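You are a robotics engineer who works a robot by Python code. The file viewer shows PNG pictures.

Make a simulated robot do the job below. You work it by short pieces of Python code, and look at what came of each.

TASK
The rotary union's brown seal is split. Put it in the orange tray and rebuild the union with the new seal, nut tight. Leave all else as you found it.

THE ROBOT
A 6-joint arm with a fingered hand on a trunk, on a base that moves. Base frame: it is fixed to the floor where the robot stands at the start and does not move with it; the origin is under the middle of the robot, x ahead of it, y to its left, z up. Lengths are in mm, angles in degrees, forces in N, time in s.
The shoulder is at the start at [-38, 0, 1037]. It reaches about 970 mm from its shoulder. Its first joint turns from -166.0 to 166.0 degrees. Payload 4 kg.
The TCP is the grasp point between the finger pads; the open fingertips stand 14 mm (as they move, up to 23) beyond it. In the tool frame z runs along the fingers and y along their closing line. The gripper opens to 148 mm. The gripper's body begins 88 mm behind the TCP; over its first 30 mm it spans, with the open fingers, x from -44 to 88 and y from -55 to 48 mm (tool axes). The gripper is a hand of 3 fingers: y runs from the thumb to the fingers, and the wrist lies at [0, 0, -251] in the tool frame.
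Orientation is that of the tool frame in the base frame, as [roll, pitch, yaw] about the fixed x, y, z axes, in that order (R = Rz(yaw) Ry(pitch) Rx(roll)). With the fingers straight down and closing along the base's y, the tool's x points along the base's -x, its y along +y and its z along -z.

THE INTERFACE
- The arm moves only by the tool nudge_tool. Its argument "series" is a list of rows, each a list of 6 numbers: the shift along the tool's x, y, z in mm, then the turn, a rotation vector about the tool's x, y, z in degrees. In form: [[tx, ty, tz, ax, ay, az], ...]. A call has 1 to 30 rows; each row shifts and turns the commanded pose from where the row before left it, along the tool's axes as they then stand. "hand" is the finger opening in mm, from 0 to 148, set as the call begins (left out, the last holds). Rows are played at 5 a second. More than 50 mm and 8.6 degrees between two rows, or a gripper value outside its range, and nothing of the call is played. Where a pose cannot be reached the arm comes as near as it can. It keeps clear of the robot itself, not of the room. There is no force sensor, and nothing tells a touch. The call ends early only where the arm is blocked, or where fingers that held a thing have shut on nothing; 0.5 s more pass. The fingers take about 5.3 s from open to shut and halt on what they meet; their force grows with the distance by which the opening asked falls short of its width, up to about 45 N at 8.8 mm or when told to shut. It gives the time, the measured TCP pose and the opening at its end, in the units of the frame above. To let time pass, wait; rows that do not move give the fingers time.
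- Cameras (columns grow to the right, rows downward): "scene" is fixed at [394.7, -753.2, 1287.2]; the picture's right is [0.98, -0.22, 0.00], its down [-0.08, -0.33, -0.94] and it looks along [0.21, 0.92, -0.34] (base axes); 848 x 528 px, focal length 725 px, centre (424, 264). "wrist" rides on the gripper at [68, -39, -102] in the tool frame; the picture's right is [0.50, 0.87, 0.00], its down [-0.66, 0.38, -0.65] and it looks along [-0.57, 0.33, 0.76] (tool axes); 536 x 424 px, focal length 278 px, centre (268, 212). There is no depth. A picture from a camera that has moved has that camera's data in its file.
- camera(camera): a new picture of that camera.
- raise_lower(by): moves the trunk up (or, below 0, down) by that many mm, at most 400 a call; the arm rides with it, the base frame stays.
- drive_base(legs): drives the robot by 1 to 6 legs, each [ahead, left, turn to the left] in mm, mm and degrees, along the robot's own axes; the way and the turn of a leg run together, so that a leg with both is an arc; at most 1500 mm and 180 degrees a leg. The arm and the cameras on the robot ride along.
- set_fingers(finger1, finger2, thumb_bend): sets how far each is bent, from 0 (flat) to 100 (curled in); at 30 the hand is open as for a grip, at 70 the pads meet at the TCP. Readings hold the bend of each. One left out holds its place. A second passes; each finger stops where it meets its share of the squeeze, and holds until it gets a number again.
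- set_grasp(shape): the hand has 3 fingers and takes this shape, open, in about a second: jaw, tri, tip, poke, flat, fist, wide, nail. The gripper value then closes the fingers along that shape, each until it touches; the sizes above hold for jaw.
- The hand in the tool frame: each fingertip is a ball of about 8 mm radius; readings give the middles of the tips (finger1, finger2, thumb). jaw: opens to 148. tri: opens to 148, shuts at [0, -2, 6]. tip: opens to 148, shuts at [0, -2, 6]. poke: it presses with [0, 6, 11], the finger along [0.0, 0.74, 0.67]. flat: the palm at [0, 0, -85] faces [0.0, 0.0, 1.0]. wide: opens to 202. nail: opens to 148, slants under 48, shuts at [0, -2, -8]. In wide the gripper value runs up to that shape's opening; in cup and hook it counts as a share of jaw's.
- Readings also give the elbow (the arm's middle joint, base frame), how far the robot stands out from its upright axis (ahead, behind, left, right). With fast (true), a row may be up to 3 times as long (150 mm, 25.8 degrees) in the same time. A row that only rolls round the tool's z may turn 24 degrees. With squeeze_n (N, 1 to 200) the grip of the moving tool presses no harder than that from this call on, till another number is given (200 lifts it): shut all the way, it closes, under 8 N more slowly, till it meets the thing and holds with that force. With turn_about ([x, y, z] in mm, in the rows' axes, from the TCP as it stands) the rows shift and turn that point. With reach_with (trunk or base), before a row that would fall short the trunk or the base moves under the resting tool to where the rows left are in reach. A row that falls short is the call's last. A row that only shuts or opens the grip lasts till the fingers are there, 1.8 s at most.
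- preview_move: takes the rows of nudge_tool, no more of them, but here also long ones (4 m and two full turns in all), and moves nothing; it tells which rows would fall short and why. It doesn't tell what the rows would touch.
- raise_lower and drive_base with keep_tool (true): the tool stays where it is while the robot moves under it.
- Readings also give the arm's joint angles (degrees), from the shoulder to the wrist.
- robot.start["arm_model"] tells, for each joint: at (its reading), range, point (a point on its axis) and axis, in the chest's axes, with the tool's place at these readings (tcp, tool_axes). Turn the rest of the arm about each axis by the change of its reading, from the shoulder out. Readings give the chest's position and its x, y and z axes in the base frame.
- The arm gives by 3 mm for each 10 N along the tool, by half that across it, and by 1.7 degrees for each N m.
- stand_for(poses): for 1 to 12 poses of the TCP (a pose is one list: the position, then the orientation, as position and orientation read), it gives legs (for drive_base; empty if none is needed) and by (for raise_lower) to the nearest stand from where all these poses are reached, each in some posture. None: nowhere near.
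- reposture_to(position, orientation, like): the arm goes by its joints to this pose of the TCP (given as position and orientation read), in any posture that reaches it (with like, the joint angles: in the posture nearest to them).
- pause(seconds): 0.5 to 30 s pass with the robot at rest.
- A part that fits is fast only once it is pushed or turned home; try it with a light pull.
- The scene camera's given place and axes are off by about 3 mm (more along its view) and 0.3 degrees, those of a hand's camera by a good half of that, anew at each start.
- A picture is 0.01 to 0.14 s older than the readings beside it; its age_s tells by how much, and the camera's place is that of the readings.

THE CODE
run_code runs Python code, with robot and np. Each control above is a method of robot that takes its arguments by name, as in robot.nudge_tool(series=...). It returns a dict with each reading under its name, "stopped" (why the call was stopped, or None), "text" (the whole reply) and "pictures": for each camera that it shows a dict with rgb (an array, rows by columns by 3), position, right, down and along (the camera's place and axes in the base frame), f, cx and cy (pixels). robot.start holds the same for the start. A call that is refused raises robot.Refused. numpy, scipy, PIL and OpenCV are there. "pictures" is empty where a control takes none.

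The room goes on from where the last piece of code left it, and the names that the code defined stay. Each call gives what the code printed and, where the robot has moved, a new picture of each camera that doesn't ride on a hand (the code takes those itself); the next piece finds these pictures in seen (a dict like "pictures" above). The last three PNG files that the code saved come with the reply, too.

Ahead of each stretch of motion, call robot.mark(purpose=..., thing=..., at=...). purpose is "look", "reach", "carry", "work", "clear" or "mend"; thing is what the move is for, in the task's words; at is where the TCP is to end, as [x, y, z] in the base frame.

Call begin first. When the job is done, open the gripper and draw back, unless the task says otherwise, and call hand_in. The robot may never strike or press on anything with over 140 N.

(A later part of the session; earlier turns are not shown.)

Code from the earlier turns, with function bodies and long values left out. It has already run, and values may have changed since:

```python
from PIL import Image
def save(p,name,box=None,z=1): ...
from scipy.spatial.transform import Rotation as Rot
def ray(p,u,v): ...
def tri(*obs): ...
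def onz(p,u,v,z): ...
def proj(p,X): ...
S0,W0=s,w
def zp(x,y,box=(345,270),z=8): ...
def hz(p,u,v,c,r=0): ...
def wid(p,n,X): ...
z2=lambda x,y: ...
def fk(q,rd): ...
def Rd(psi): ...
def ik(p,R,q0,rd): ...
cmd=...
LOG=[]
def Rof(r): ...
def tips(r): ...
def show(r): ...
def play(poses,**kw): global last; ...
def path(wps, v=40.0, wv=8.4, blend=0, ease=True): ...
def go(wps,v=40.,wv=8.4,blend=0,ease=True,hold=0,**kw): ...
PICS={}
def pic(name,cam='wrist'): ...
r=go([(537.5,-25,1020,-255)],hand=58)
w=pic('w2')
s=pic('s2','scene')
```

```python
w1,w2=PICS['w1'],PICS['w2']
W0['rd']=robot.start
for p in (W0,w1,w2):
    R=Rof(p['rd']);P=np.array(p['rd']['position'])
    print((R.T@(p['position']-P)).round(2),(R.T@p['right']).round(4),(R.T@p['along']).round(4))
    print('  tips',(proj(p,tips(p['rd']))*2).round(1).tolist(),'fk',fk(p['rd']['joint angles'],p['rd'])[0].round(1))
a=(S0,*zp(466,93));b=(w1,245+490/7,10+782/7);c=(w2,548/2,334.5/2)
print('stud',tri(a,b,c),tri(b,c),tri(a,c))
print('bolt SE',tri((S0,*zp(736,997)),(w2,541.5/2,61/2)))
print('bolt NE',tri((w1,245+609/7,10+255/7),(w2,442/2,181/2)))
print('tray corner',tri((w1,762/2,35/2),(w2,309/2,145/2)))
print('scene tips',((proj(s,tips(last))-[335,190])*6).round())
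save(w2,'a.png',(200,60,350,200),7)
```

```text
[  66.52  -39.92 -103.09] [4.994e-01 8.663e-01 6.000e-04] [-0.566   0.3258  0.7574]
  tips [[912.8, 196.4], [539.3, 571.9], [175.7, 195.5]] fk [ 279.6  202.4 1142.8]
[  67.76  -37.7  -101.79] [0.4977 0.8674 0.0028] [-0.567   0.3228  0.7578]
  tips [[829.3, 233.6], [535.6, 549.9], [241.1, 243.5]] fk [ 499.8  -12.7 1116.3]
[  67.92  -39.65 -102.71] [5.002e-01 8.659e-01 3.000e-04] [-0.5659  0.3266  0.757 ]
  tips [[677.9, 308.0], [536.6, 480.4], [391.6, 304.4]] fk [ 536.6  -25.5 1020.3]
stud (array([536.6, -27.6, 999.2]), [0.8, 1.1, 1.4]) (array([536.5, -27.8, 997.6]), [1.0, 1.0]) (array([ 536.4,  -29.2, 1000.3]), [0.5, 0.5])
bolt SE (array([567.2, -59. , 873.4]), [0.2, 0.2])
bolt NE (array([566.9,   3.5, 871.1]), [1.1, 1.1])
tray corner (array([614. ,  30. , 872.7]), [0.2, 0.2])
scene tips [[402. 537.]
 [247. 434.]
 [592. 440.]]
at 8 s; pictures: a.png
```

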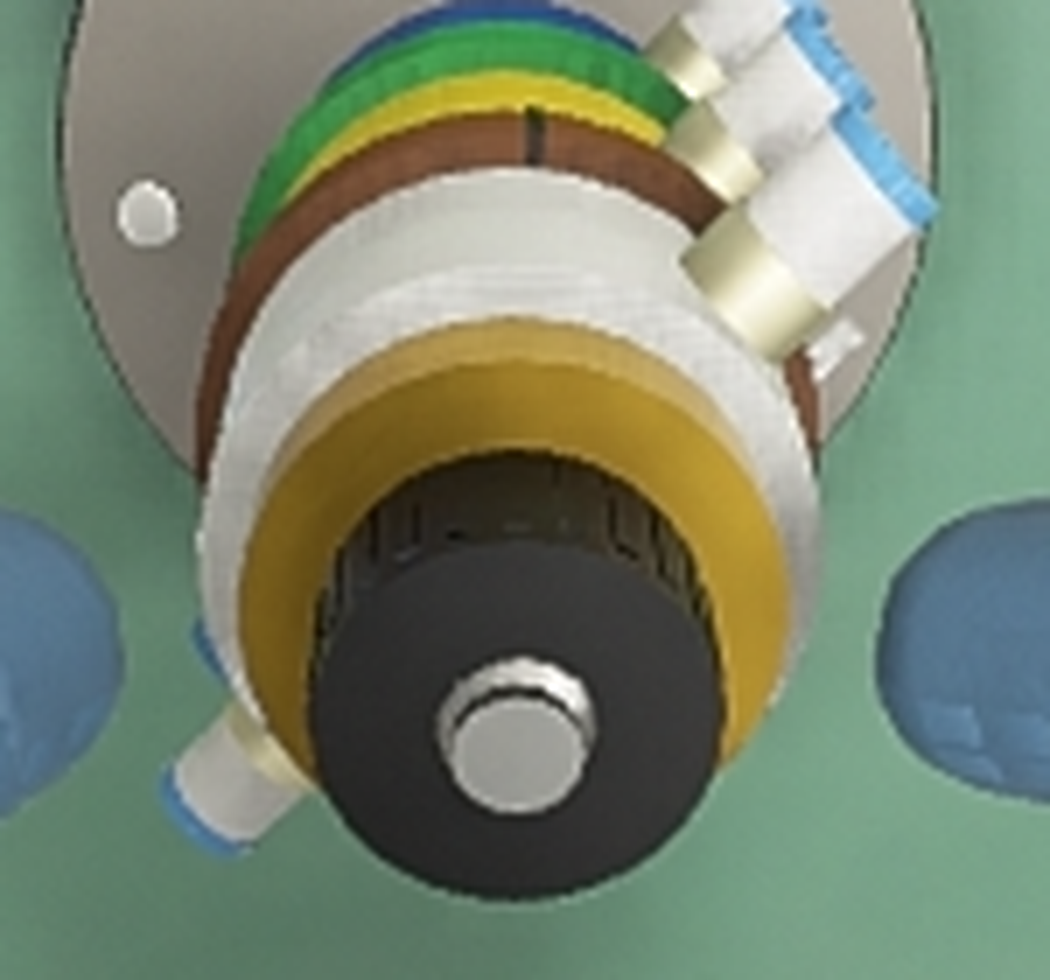

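```python
robot.mark(purpose='reach',thing='nut of the rotary union',at=[537.3,-27.2,997])
r=go([(537.8,-26.5,996.5,-255)],v=10,hand=42)
r=play([(cmd['p'],cmd['R'])],hand=0)
def circ(r):
    t=tips(r);A=np.c_[2*t[:,:2],np.ones(3)];x=np.linalg.solve(A,(t[:,:2]**2).sum(1))
    return x[:2].round(1),round(2*(np.sqrt(x[2]+x[0]**2+x[1]**2)-8),1),t[:,2].round(1)
print(circ(r),fk(r['joint angles'],r)[0])
w=pic('w3');save(w,'a.png',None,2)
s=pic('s3','scene');save(s,'b.png',(335,210,475,380),6)
print(r['text'])
```

```text
t 8.9 pos [537.7, -28.3, 997.1] ori [179.7, 0.0, -74.9] w 42.2 stopped None
   cmd [537.8 -26.5 996.5] q [3.0, 23.0, 0.0, 76.1, 0.5, 70.6, 161.7] tips [[25.9, 15.2, 5.9], [-24.9, 14.5, 6.3], [0.0, -29.5, 6.4]]
t 10.4 pos [537.4, -27.4, 997.3] ori [179.7, 0.0, -74.9] w 26.3 stopped None
   cmd [537.8 -26.5 996.5] q [3.0, 23.0, 0.0, 76.1, 0.5, 70.5, 161.8] tips [[16.3, 10.0, 4.3], [-17.6, 10.6, 5.2], [-0.3, -19.1, 4.3]]
(array([536.7, -26.7]), np.float64(23.2), array([993.1, 992.2, 992.9])) [537.66308414 -28.23111266 996.91114822]
clock: 10.4
position: [537.4, -27.4, 997.3]
orientation: [179.7, 0.0, -74.9]
gripper_width: 26.3
shape: jaw
bend: [64.0, 63.0, 63.0]
fingertips: [[16.3, 10.0, 4.3], [-17.6, 10.6, 5.2], [-0.3, -19.1, 4.3]]
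joint angles: [3.0, 23.0, 0.0, 76.1, 0.5, 70.5, 161.8]
elbow: [201.5, -9.9, 1327.1]
joints allow a turn about the tool's z of: [10.0, -330.0]
trunk travel left (down, up): [-188.0, 129.0]
robot x, y, heading: [0.1, 2.1, 0.1]
stands out: [618.0, 311.0, 359.0, 260.0]
chest position: [-67.4, -0.3, 1042.5]
chest axes: [[0.9831, 0.0, -0.1833], [0.0, 1.0, -0.0001], [0.1833, 0.0001, 0.9831]]
at 10 s; pictures: scene, a.png, b.png
```

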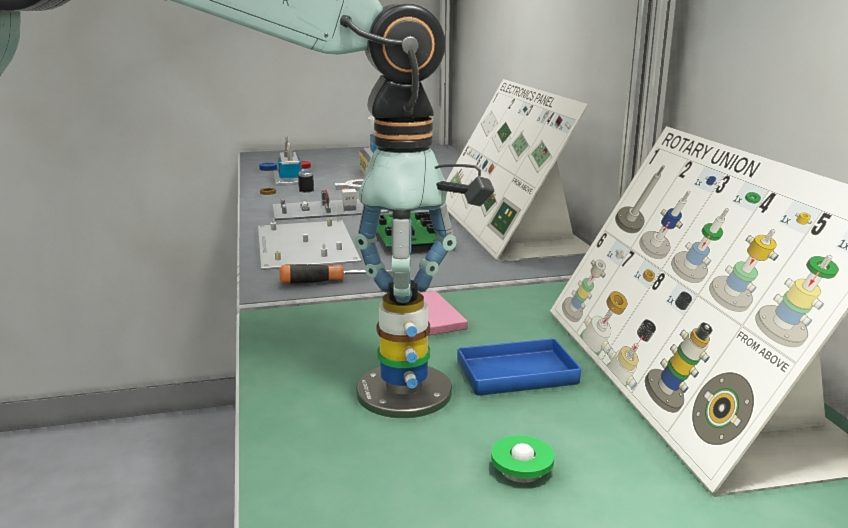

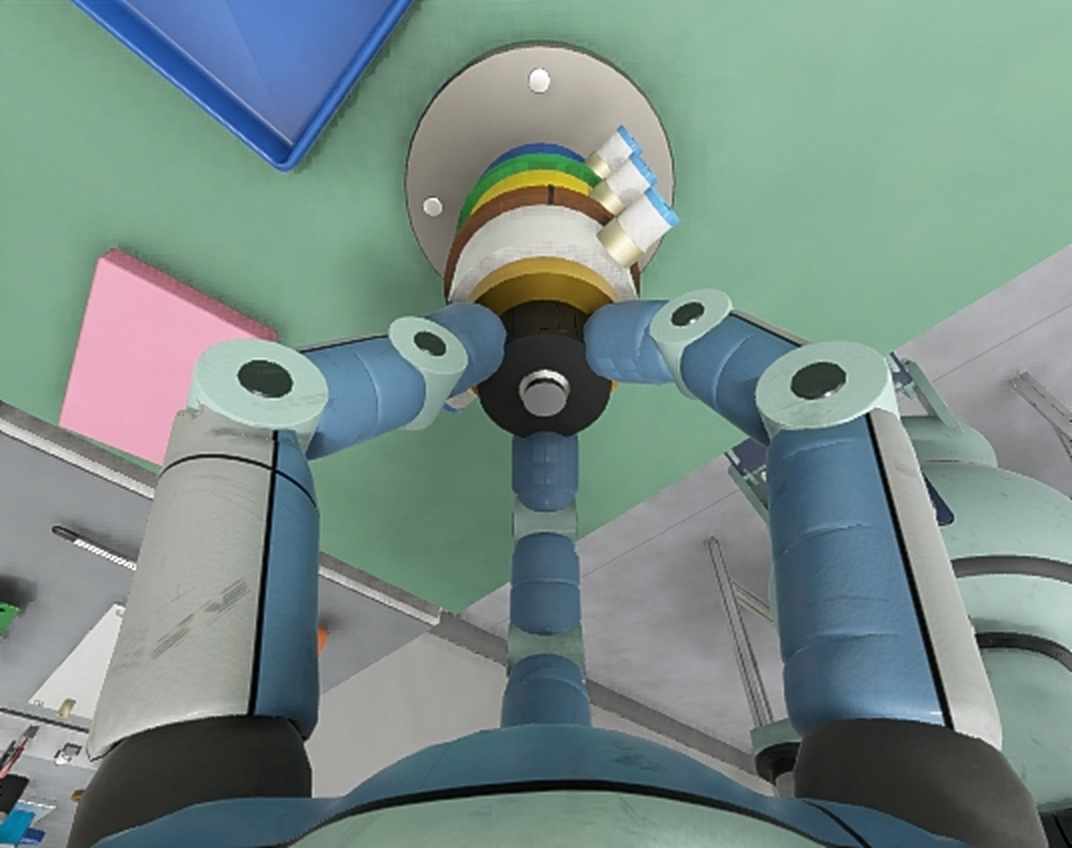

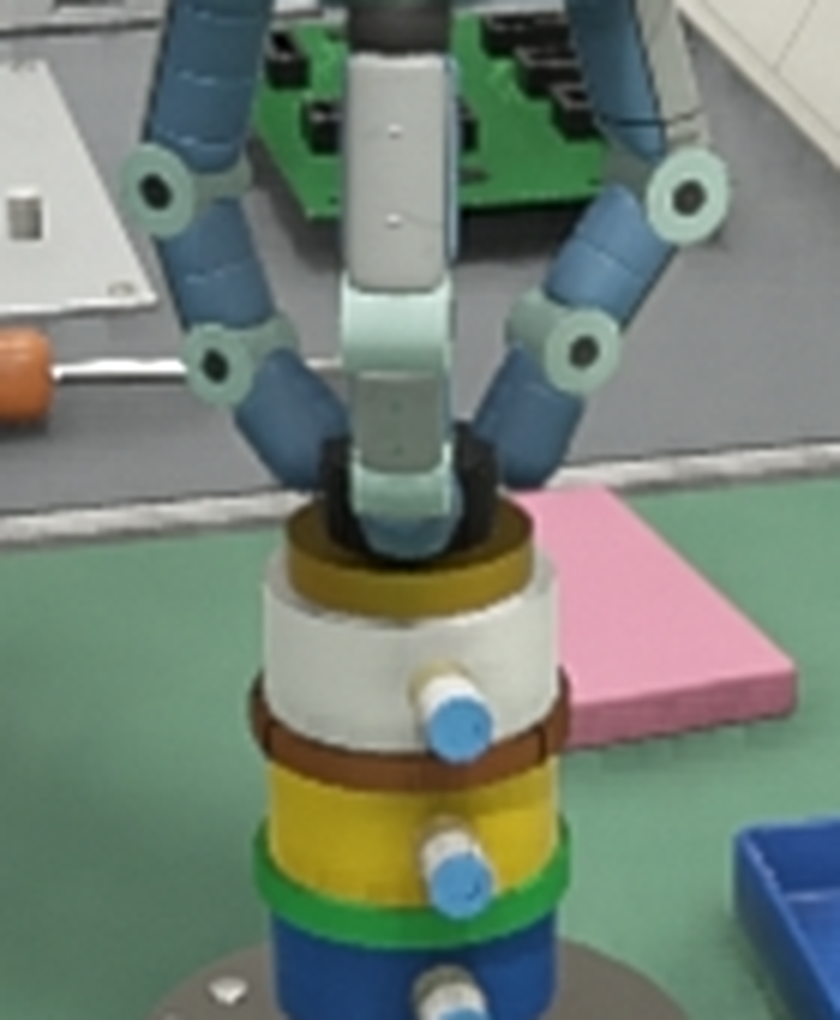

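```python
robot.mark(purpose='work',thing='nut of the rotary union (unscrew)',at=[537.3,-27.2,999])
r=go([(*cmd['p'],-135)],wv=15)
print(circ(r),fk(r['joint angles'],r)[0])
w=pic('w4');save(w,'a.png',None,2)
s=pic('s4','scene');save(s,'b.png',(335,230,475,425),6)
print(PICS['w3']['position'],w['position'])
```

```text
t 12.7 pos [536.8, -26.3, 996.6] ori [-179.9, 0.2, 45.1] w 26.3 stopped None
   cmd [537.8 -26.5 996.5] q [2.9, 22.9, 0.0, 76.4, 0.5, 70.4, 42.0] tips [[16.2, 9.3, 4.8], [-17.6, 10.6, 5.2], [-0.3, -19.1, 4.3]]
(array([536.3, -27.3]), np.float64(22.9), array([991.7, 991.4, 992.3])) [536.15736565 -26.20645086 996.99660201]
[ 592.4  -84.3 1100.3] [ 557.8   49.2 1099.4]
at 13 s; pictures: scene, a.png, b.png
```

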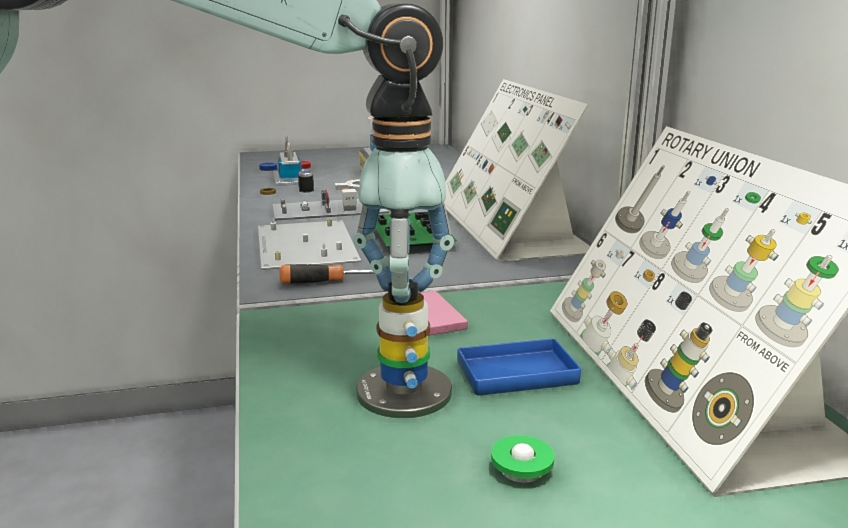

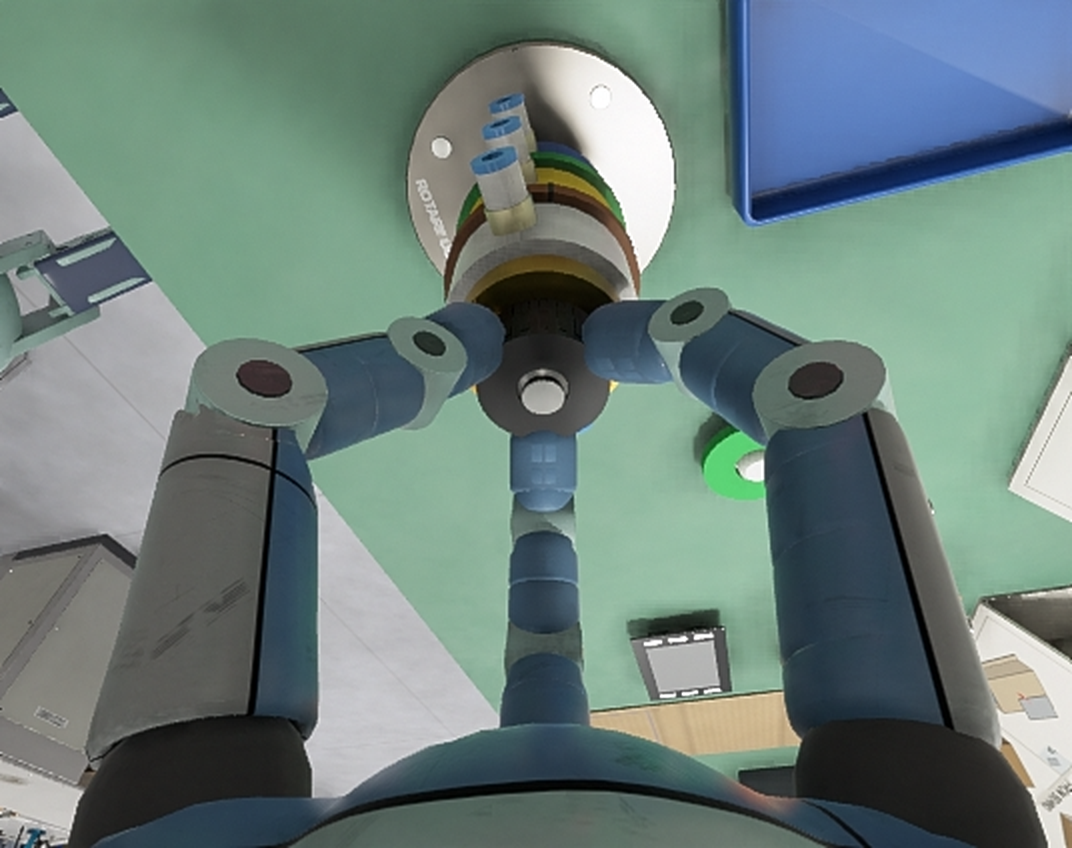

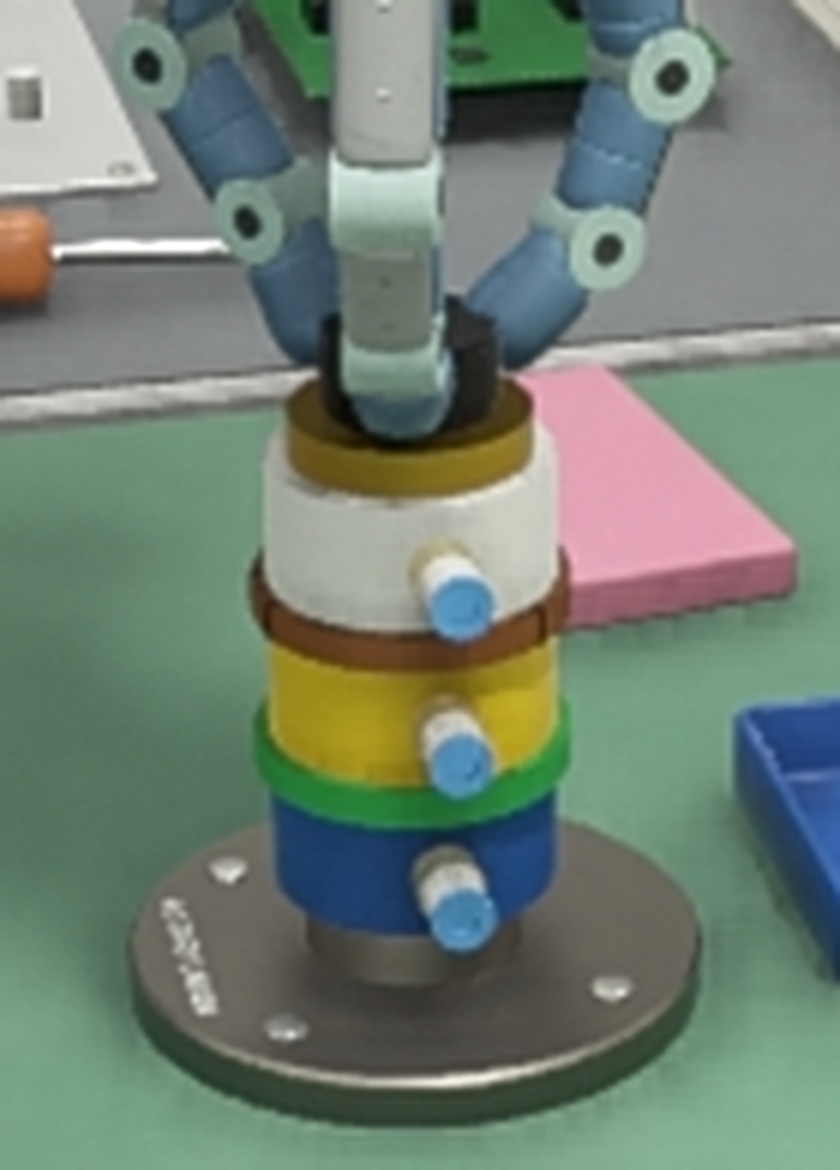

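```python
def side(names,box,z,out='a.png',gamma=1,cols=None):
    ims=[]
    for n in names:
        a=(PICS[n]['rgb']/255.)**gamma*255
        im=Image.fromarray(a.astype('uint8')).crop(box);ims.append(im.resize((int(im.width*z),int(im.height*z)),Image.LANCZOS))
    cols=cols or len(ims);rows=-(-len(ims)//cols)
    o=Image.new('RGB',(ims[0].width*cols,ims[0].height*rows))
    for i,im in enumerate(ims): o.paste(im,((i%cols)*im.width,(i//cols)*im.height))
    o.save(out)
PICS['s0']=S0
side(['w3','w4'],(228,120,318,225),8,gamma=.55)
side(['s0','s3','s4'],(375,265,435,325),8,'b.png',gamma=.6)
```

```text
at 13 s; pictures: a.png, b.png
```

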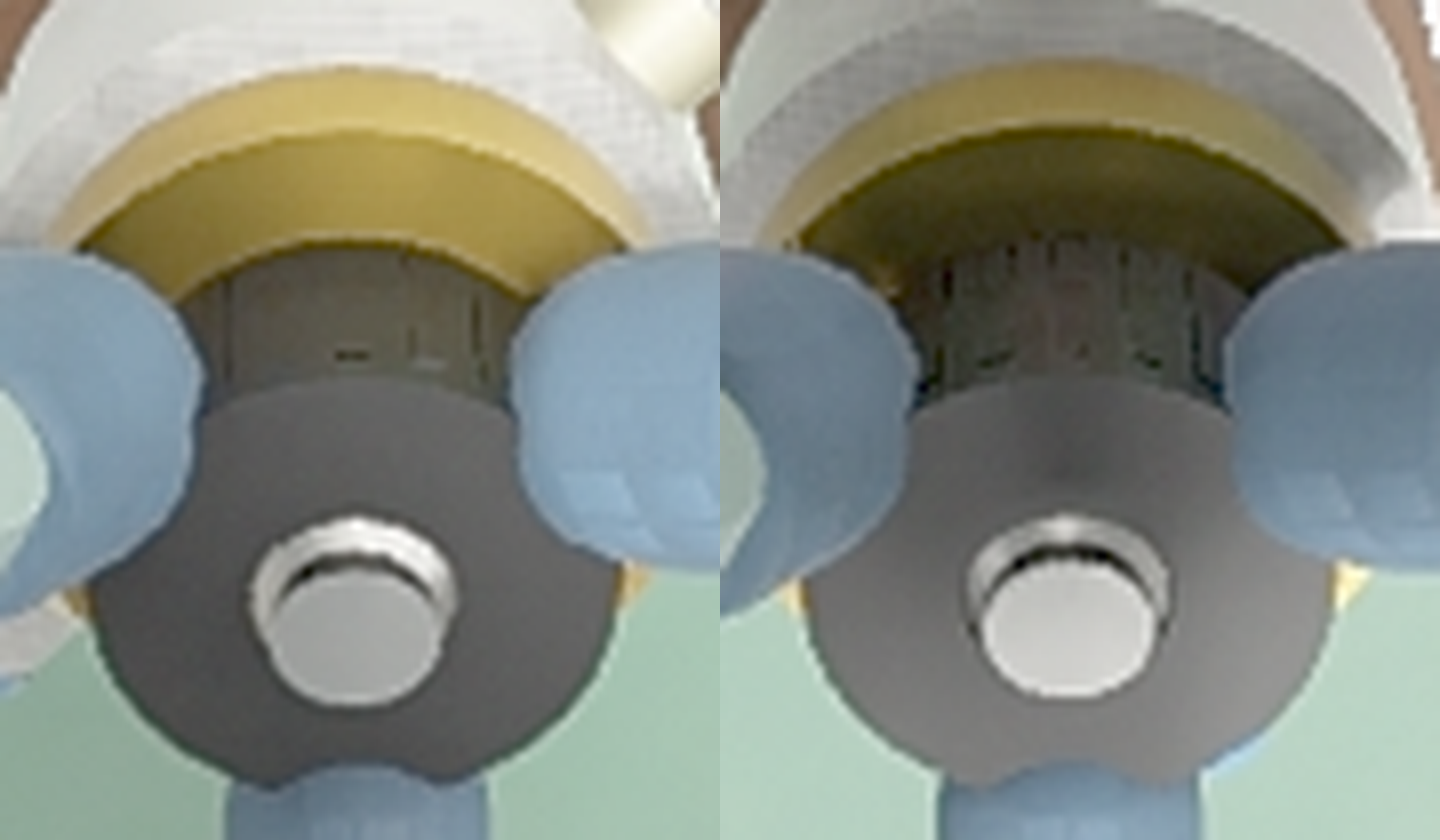

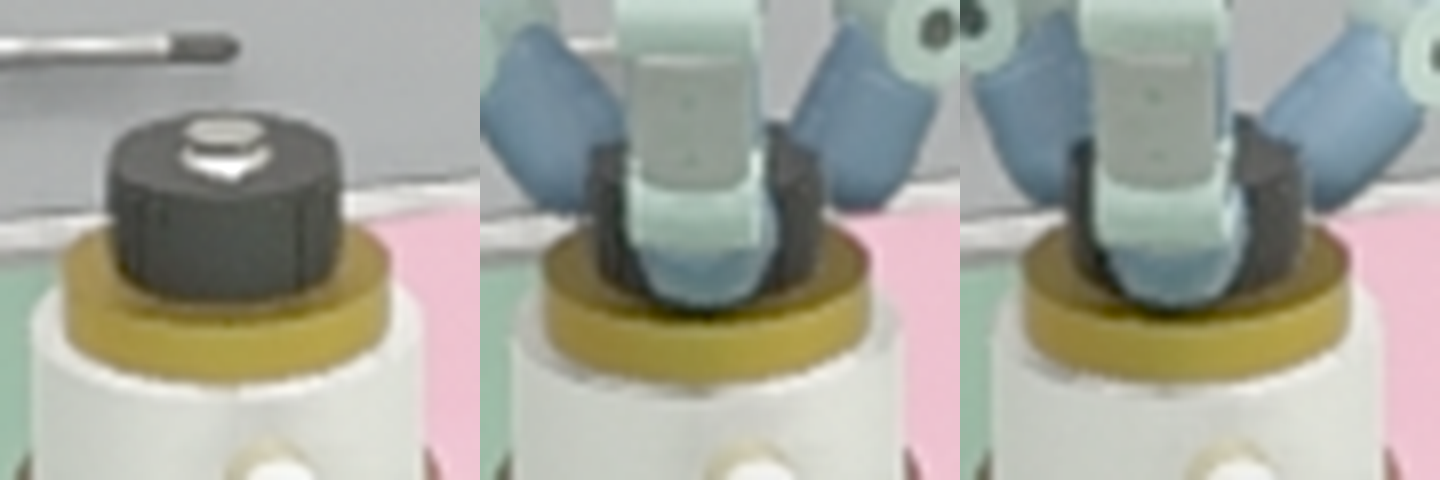

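```python
p0=cmd['p'].copy()
o=path([(*p0,72)],wv=16)
poses=[(p0+[0,0,1],cmd['R'])]+[(q[:3]+[0,0,1],Rd(q[3])) for q in o]+[(p0+[0,0,3],Rd(72)),(p0+[0,0,4.5],Rd(72))]
r=play(poses);cmd['psi']=72.
print(circ(r),fk(r['joint angles'],r)[0])
w=pic('w5');s=pic('s5','scene')
print(w['position'])
side(['w4','w5'],(228,120,318,225),8,gamma=.55)
side(['s0','s4','s5'],(350,255,460,425),4.5,'b.png',gamma=.7)
```

```text
t 16.5 pos [538.0, -27.3, 998.0] ori [179.6, -0.2, -108.1] w 26.4 stopped None
   cmd [ 537.8  -26.5 1001. ] q [3.0, 23.0, 0.0, 76.0, 0.5, 70.9, -165.0] tips [[17.1, 10.1, 4.7], [-17.6, 10.6, 5.2], [-0.3, -19.1, 4.3]]
(array([537.4, -26.7]), np.float64(23.7), array([993.4, 992.8, 993.6])) [536.83217803 -27.14032747 997.39337021]
[ 554.4 -104.7 1100.2]
at 17 s; pictures: scene, a.png, b.png
```

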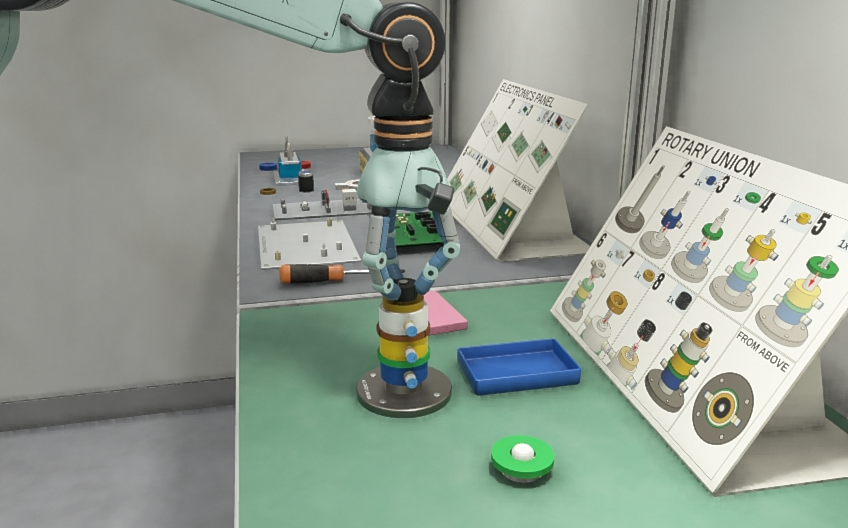

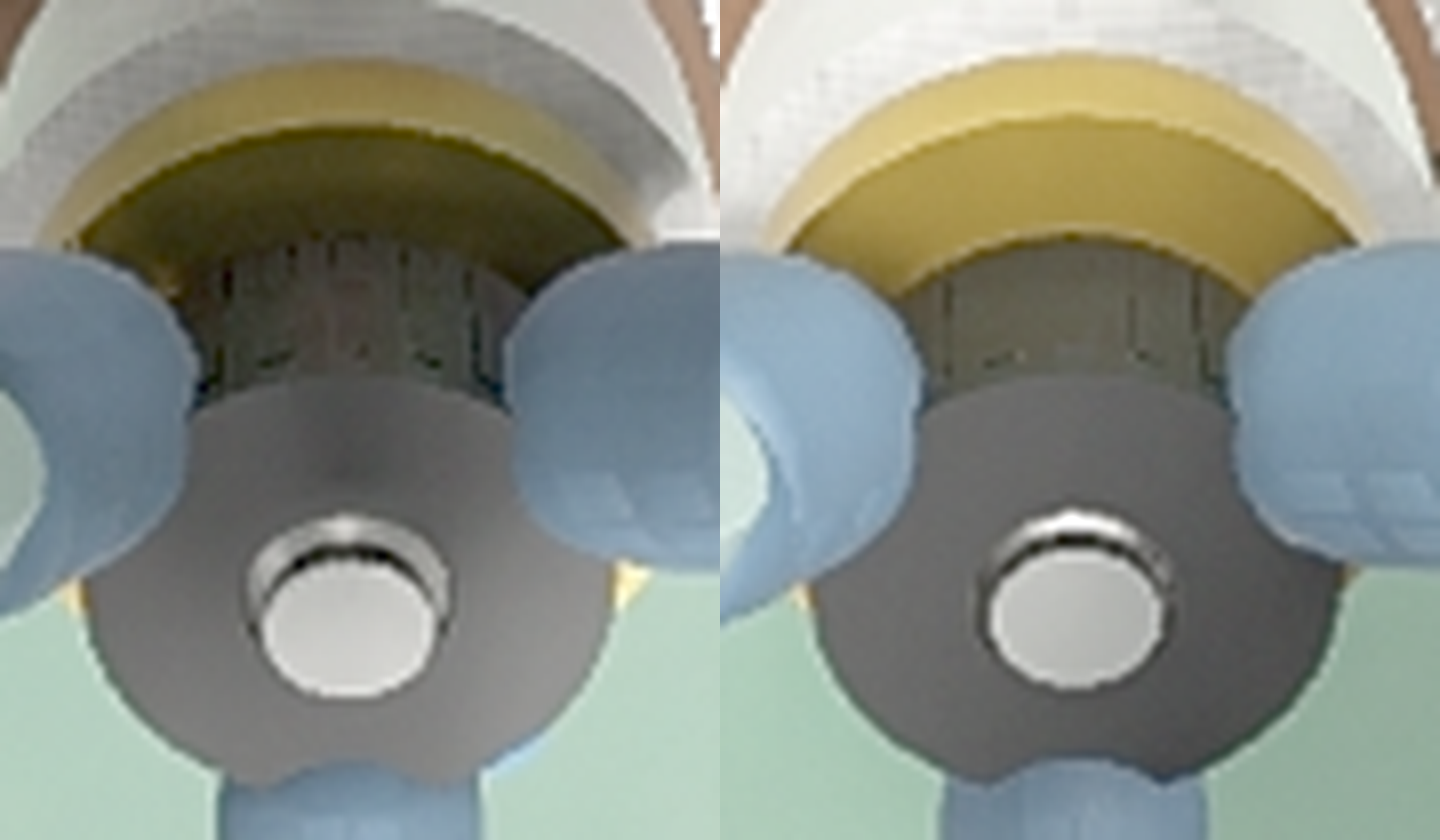

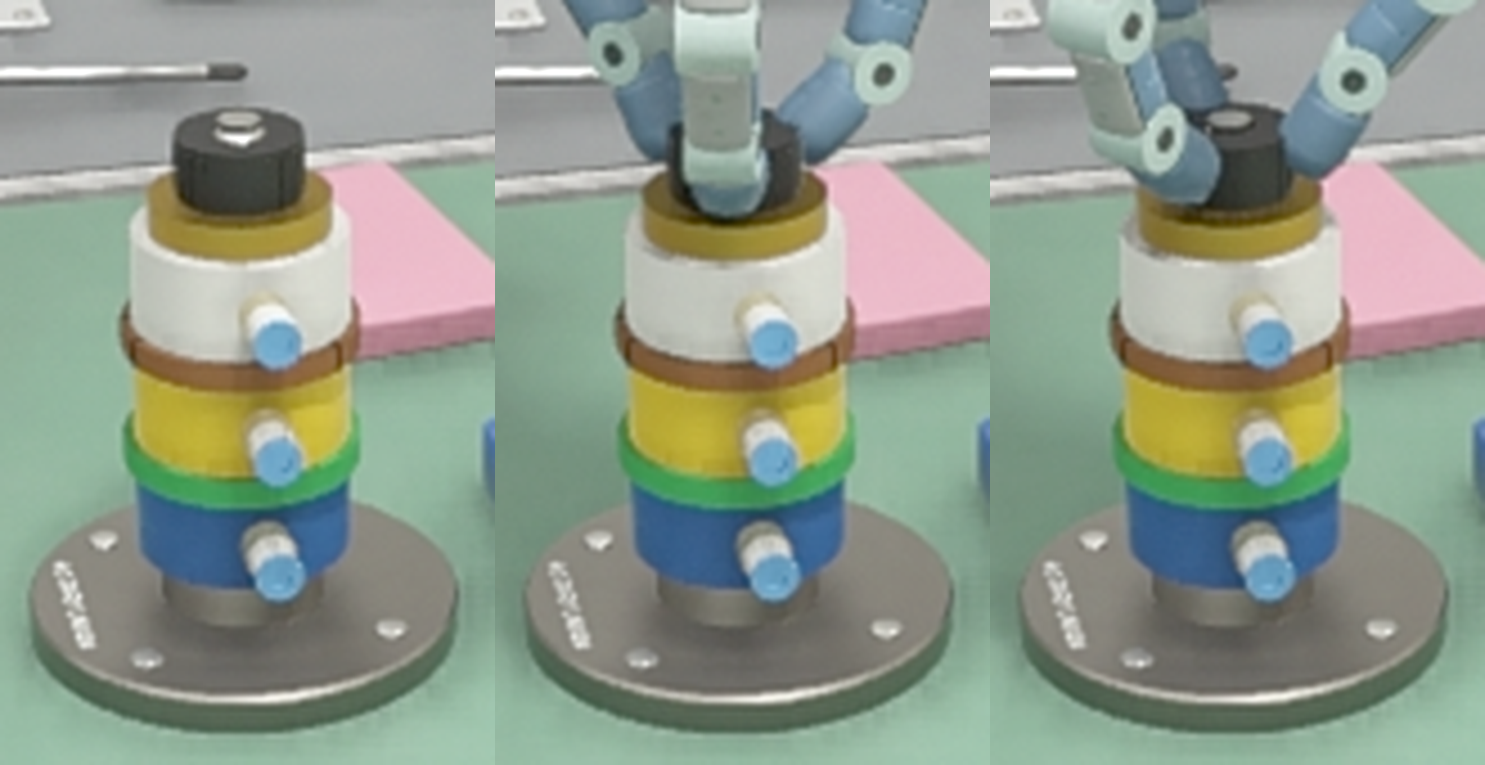

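```python
UX,UY=537.6,-26.3
def roll(psi,wv=23,pre=[],post=[],**kw):
    p=np.array(pre[-1],float) if pre else cmd['p'].copy()
    o=path([(*cmd['p'],psi)],wv=wv)
    poses=[(np.array(q,float),cmd['R']) for q in pre]+[(p,Rd(q[3])) for q in o]+[(np.array(q,float),Rd(psi)) for q in post]
    r=play(poses,**kw);cmd['psi']=float(psi);return r
def grip(hand=0,**kw): return play([(cmd['p'],cmd['R'])],hand=hand,**kw)
robot.mark(purpose='work',thing='nut of the rotary union (unscrew)',at=[537.3,-27.2,1001])
r=roll(-258,pre=[(UX,UY,999),(UX,UY,998),(UX,UY,997.5)],hand=42)
r=grip()
print(circ(r));w=pic('w6')
r=roll(-90,wv=20,pre=[(UX,UY,1001)])
print(circ(r),fk(r['joint angles'],r)[0])
w=pic('w7');s=pic('s7','scene')
side(['w6','w7'],(228,120,318,225),8,gamma=.55)
side(['s0','s5','s7'],(350,255,460,425),4.5,'b.png',gamma=.7)
```

```text
t 20.7 pos [537.3, -27.4, 998.2] ori [179.7, -0.3, -78.1] w 43.9 stopped None
   cmd [537.6 -26.3 997.5] q [2.9, 23.0, 0.0, 76.0, 0.3, 70.7, 165.3] tips [[24.7, 15.0, 5.7], [-24.9, 13.9, 5.7], [-0.3, -29.1, 4.5]]
t 22.4 pos [536.4, -29.2, 996.5] ori [179.6, -0.1, -78.0] w 25.7 stopped None
   cmd [537.6 -26.3 997.5] q [3.0, 23.0, 0.0, 76.1, 0.4, 70.6, 165.0] tips [[17.5, 9.7, 4.8], [-17.1, 11.3, 4.6], [-0.4, -18.9, 5.2]]
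(array([535.4, -29.2]), np.float64(23.6), array([991.8, 991.9, 991.2]))
t 25.0 pos [536.0, -27.4, 998.4] ori [-179.8, 0.0, 90.1] w 25.7 stopped None
   cmd [ 537.6  -26.3 1001. ] q [3.0, 22.7, 0.0, 76.5, 0.6, 70.4, -3.2] tips [[18.1, 7.8, 4.8], [-15.6, 10.5, 4.7], [-0.4, -18.9, 5.2]]
(array([536.2, -26.9]), np.float64(22.3), array([993.6, 993.7, 993.3])) [535.69850461 -27.63755201 998.05465311]
at 25 s; pictures: scene, a.png, b.png
```

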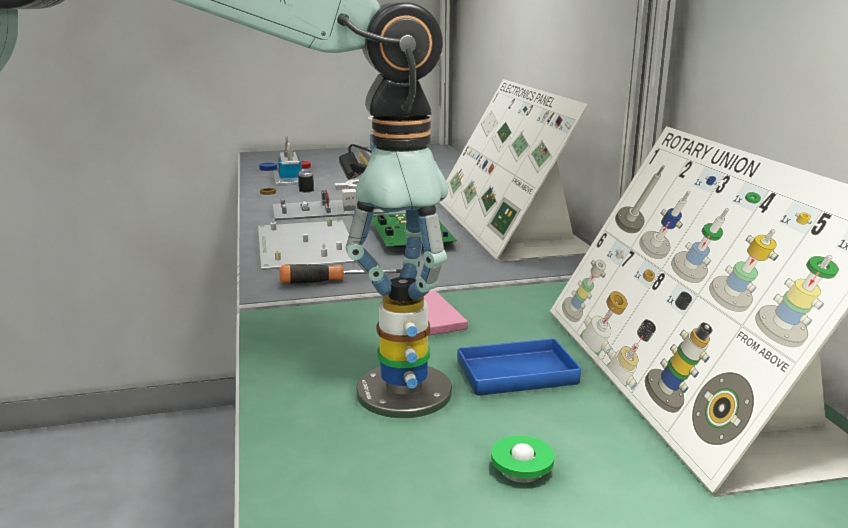

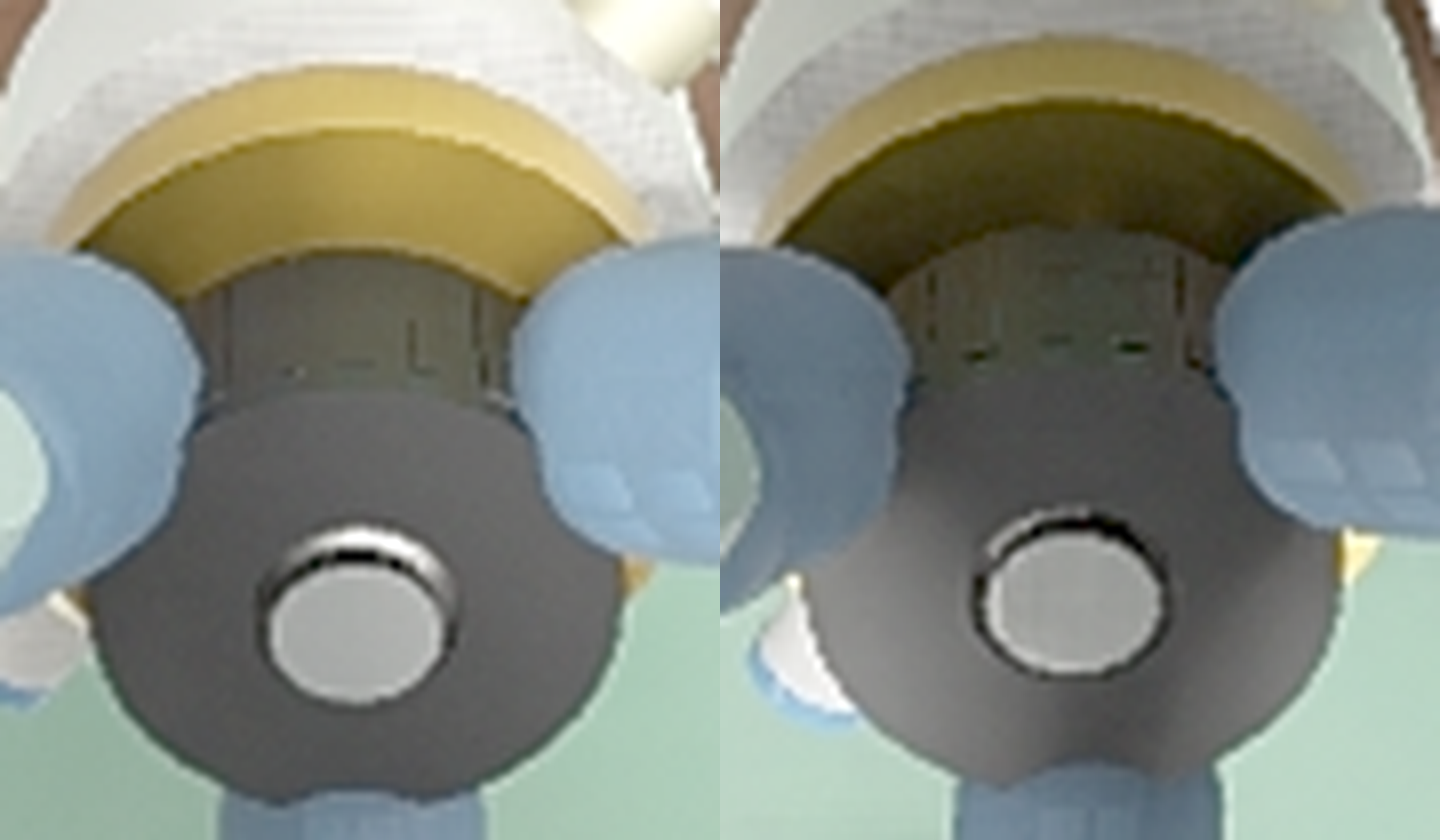

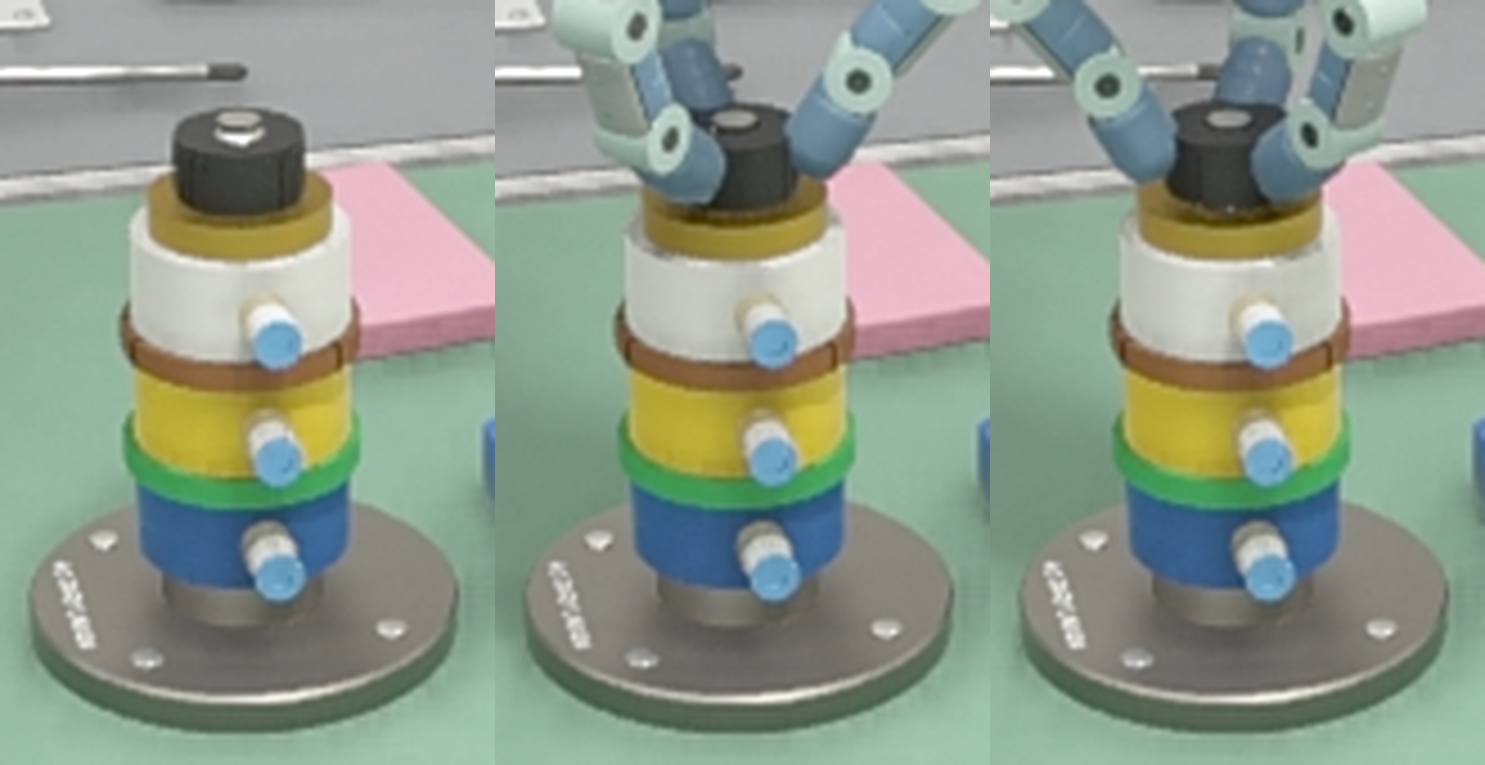

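```python
r=roll(72,wv=20,post=[(UX,UY,1002.5)])
print(circ(r),fk(r['joint angles'],r)[0])
w=pic('w8');s=pic('s8','scene');print(w['position'])
side(['w7','w8'],(228,120,318,225),8,gamma=.55)
side(['s0','s7','s8'],(350,255,460,425),4.5,'b.png',gamma=.7)
```

```text
t 27.4 pos [536.2, -28.9, 998.5] ori [179.8, 0.2, -107.7] w 25.3 stopped None
   cmd [ 537.6  -26.3 1002.5] q [3.2, 22.8, 0.0, 76.2, 0.8, 70.8, -165.7] tips [[15.6, 12.4, 4.6], [-20.2, 8.9, 5.9], [-0.4, -18.9, 5.2]]
(array([535.3, -27.1]), np.float64(24.5), array([993.9, 992.7, 993.2])) [536.94714155 -28.50652952 997.25698452]
[ 553.5 -105.9 1101.2]
at 27 s; pictures: scene, a.png, b.png
```

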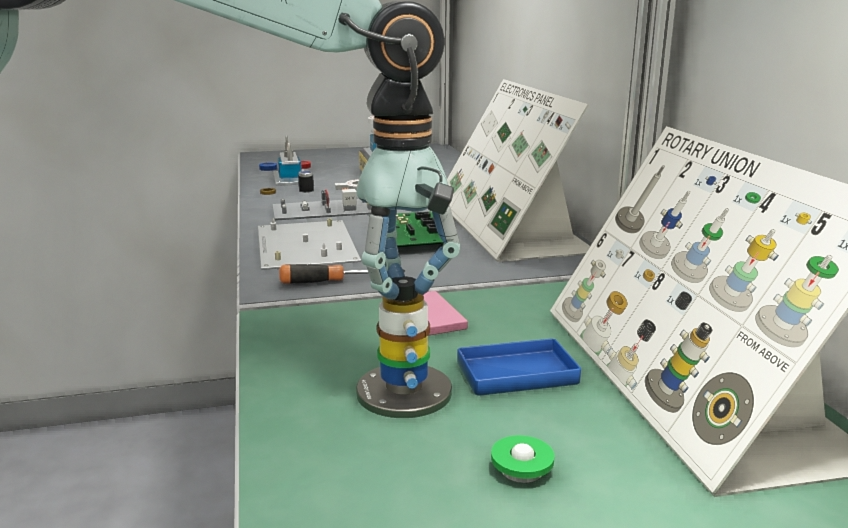

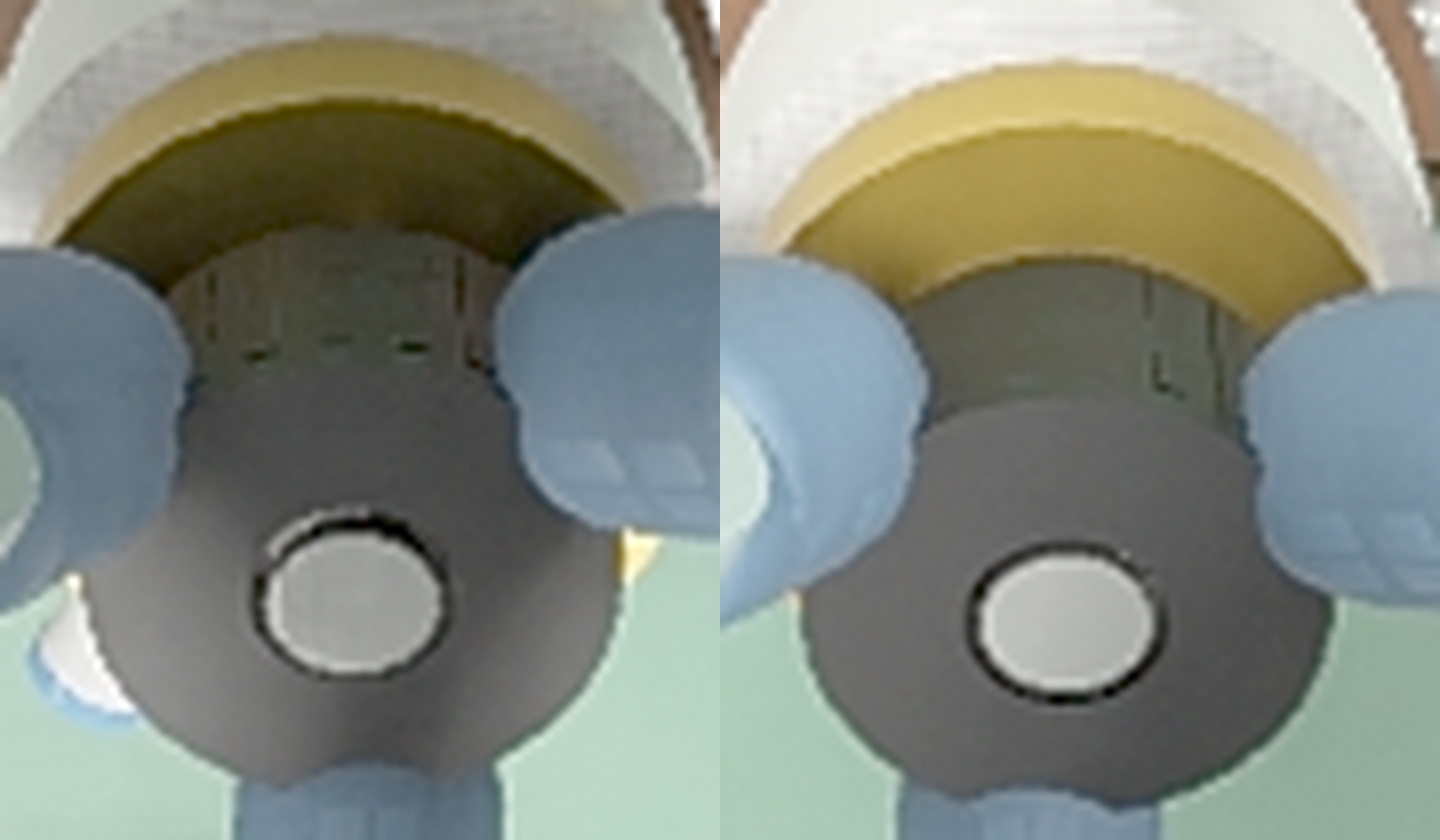

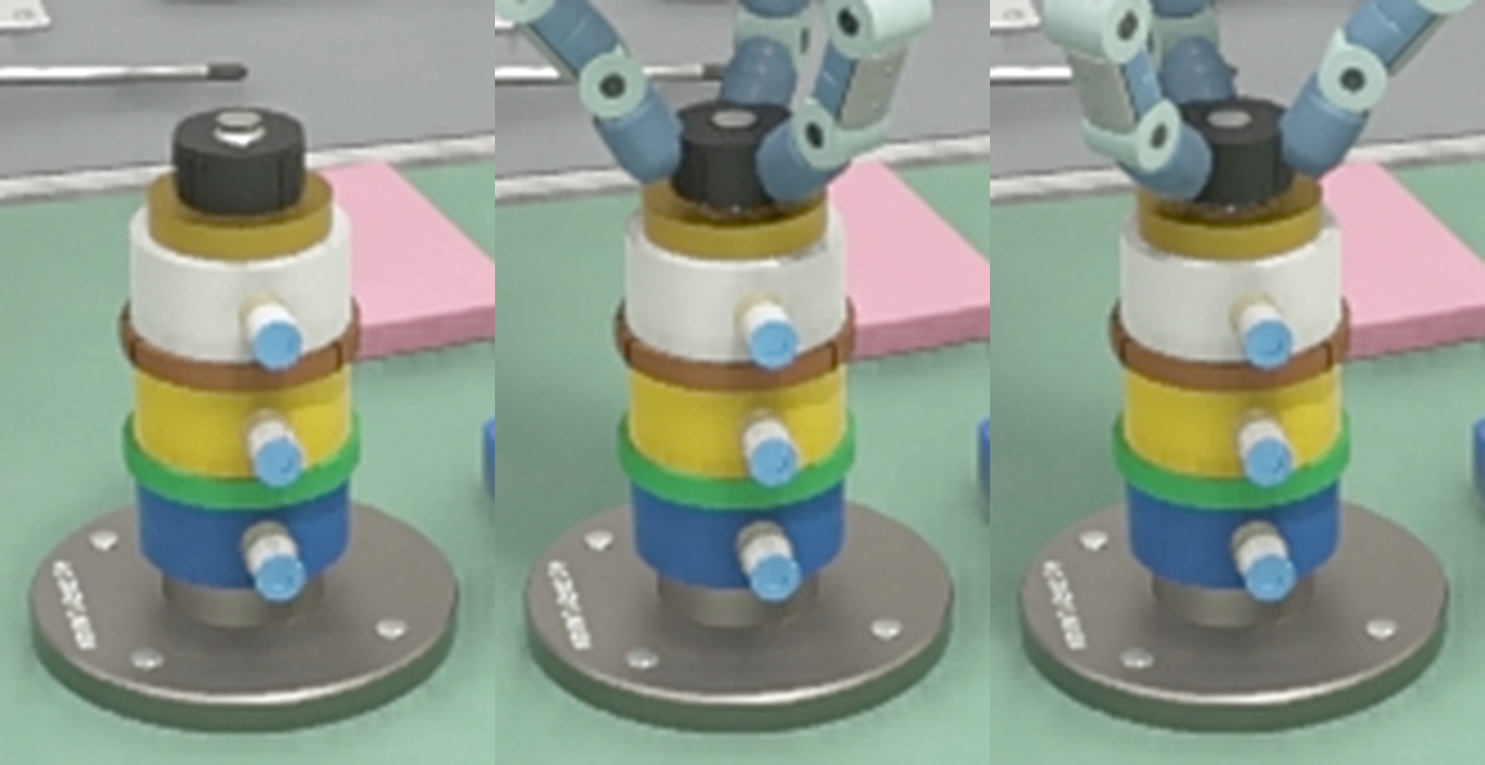

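```python
UX,UY=536.9,-25.7
r=roll(-258,pre=[(UX,UY,1000),(UX,UY,999),(UX,UY,998.5)],hand=42)
print(fk(r['joint angles'],r)[0])
r=grip()
print(circ(r));w=pic('w9')
r=roll(-120,wv=20,pre=[(UX,UY,1001.5)],post=[(UX,UY,1003)])
print(circ(r),fk(r['joint angles'],r)[0])
w=pic('w10');s=pic('s10','scene');print(w['position'])
side(['w9','w10'],(228,120,318,225),8,gamma=.55)
side(['s0','s8','s10'],(350,255,460,425),4.5,'b.png',gamma=.7)
```

```text
t 31.6 pos [535.9, -27.8, 999.0] ori [179.9, 0.1, -78.0] w 41.7 stopped None
   cmd [536.9 -25.7 998.5] q [3.1, 22.5, 0.0, 76.5, 0.7, 70.5, 164.7] tips [[24.6, 13.7, 6.5], [-26.1, 14.6, 5.8], [-0.2, -29.1, 6.3]]
[536.28024515 -27.58335763 998.79838368]
t 33.1 pos [535.1, -27.8, 999.1] ori [179.9, 0.2, -77.9] w 26.8 stopped None
   cmd [536.9 -25.7 998.5] q [3.1, 22.6, 0.0, 76.5, 0.7, 70.4, 164.5] tips [[17.1, 9.8, 5.0], [-17.8, 10.2, 4.9], [-0.1, -20.1, 5.1]]
(array([535. , -27.3]), np.float64(24.2), array([994.1, 994.3, 994. ]))
t 35.6 pos [537.1, -26.9, 999.3] ori [-179.7, 0.2, 60.4] w 27.0 stopped None
   cmd [ 536.9  -25.7 1003. ] q [2.8, 22.7, 0.0, 76.1, 0.3, 70.9, 26.7] tips [[16.2, 10.6, 4.7], [-17.8, 10.2, 4.9], [-0.1, -20.1, 5.1]]
(array([536.6, -27.4]), np.float64(24.0), array([994.5, 994.4, 994.3])) [537.33594188 -26.05075466 998.77028932]
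[ 538.    50.9 1102.5]
at 36 s; pictures: scene, a.png, b.png
```

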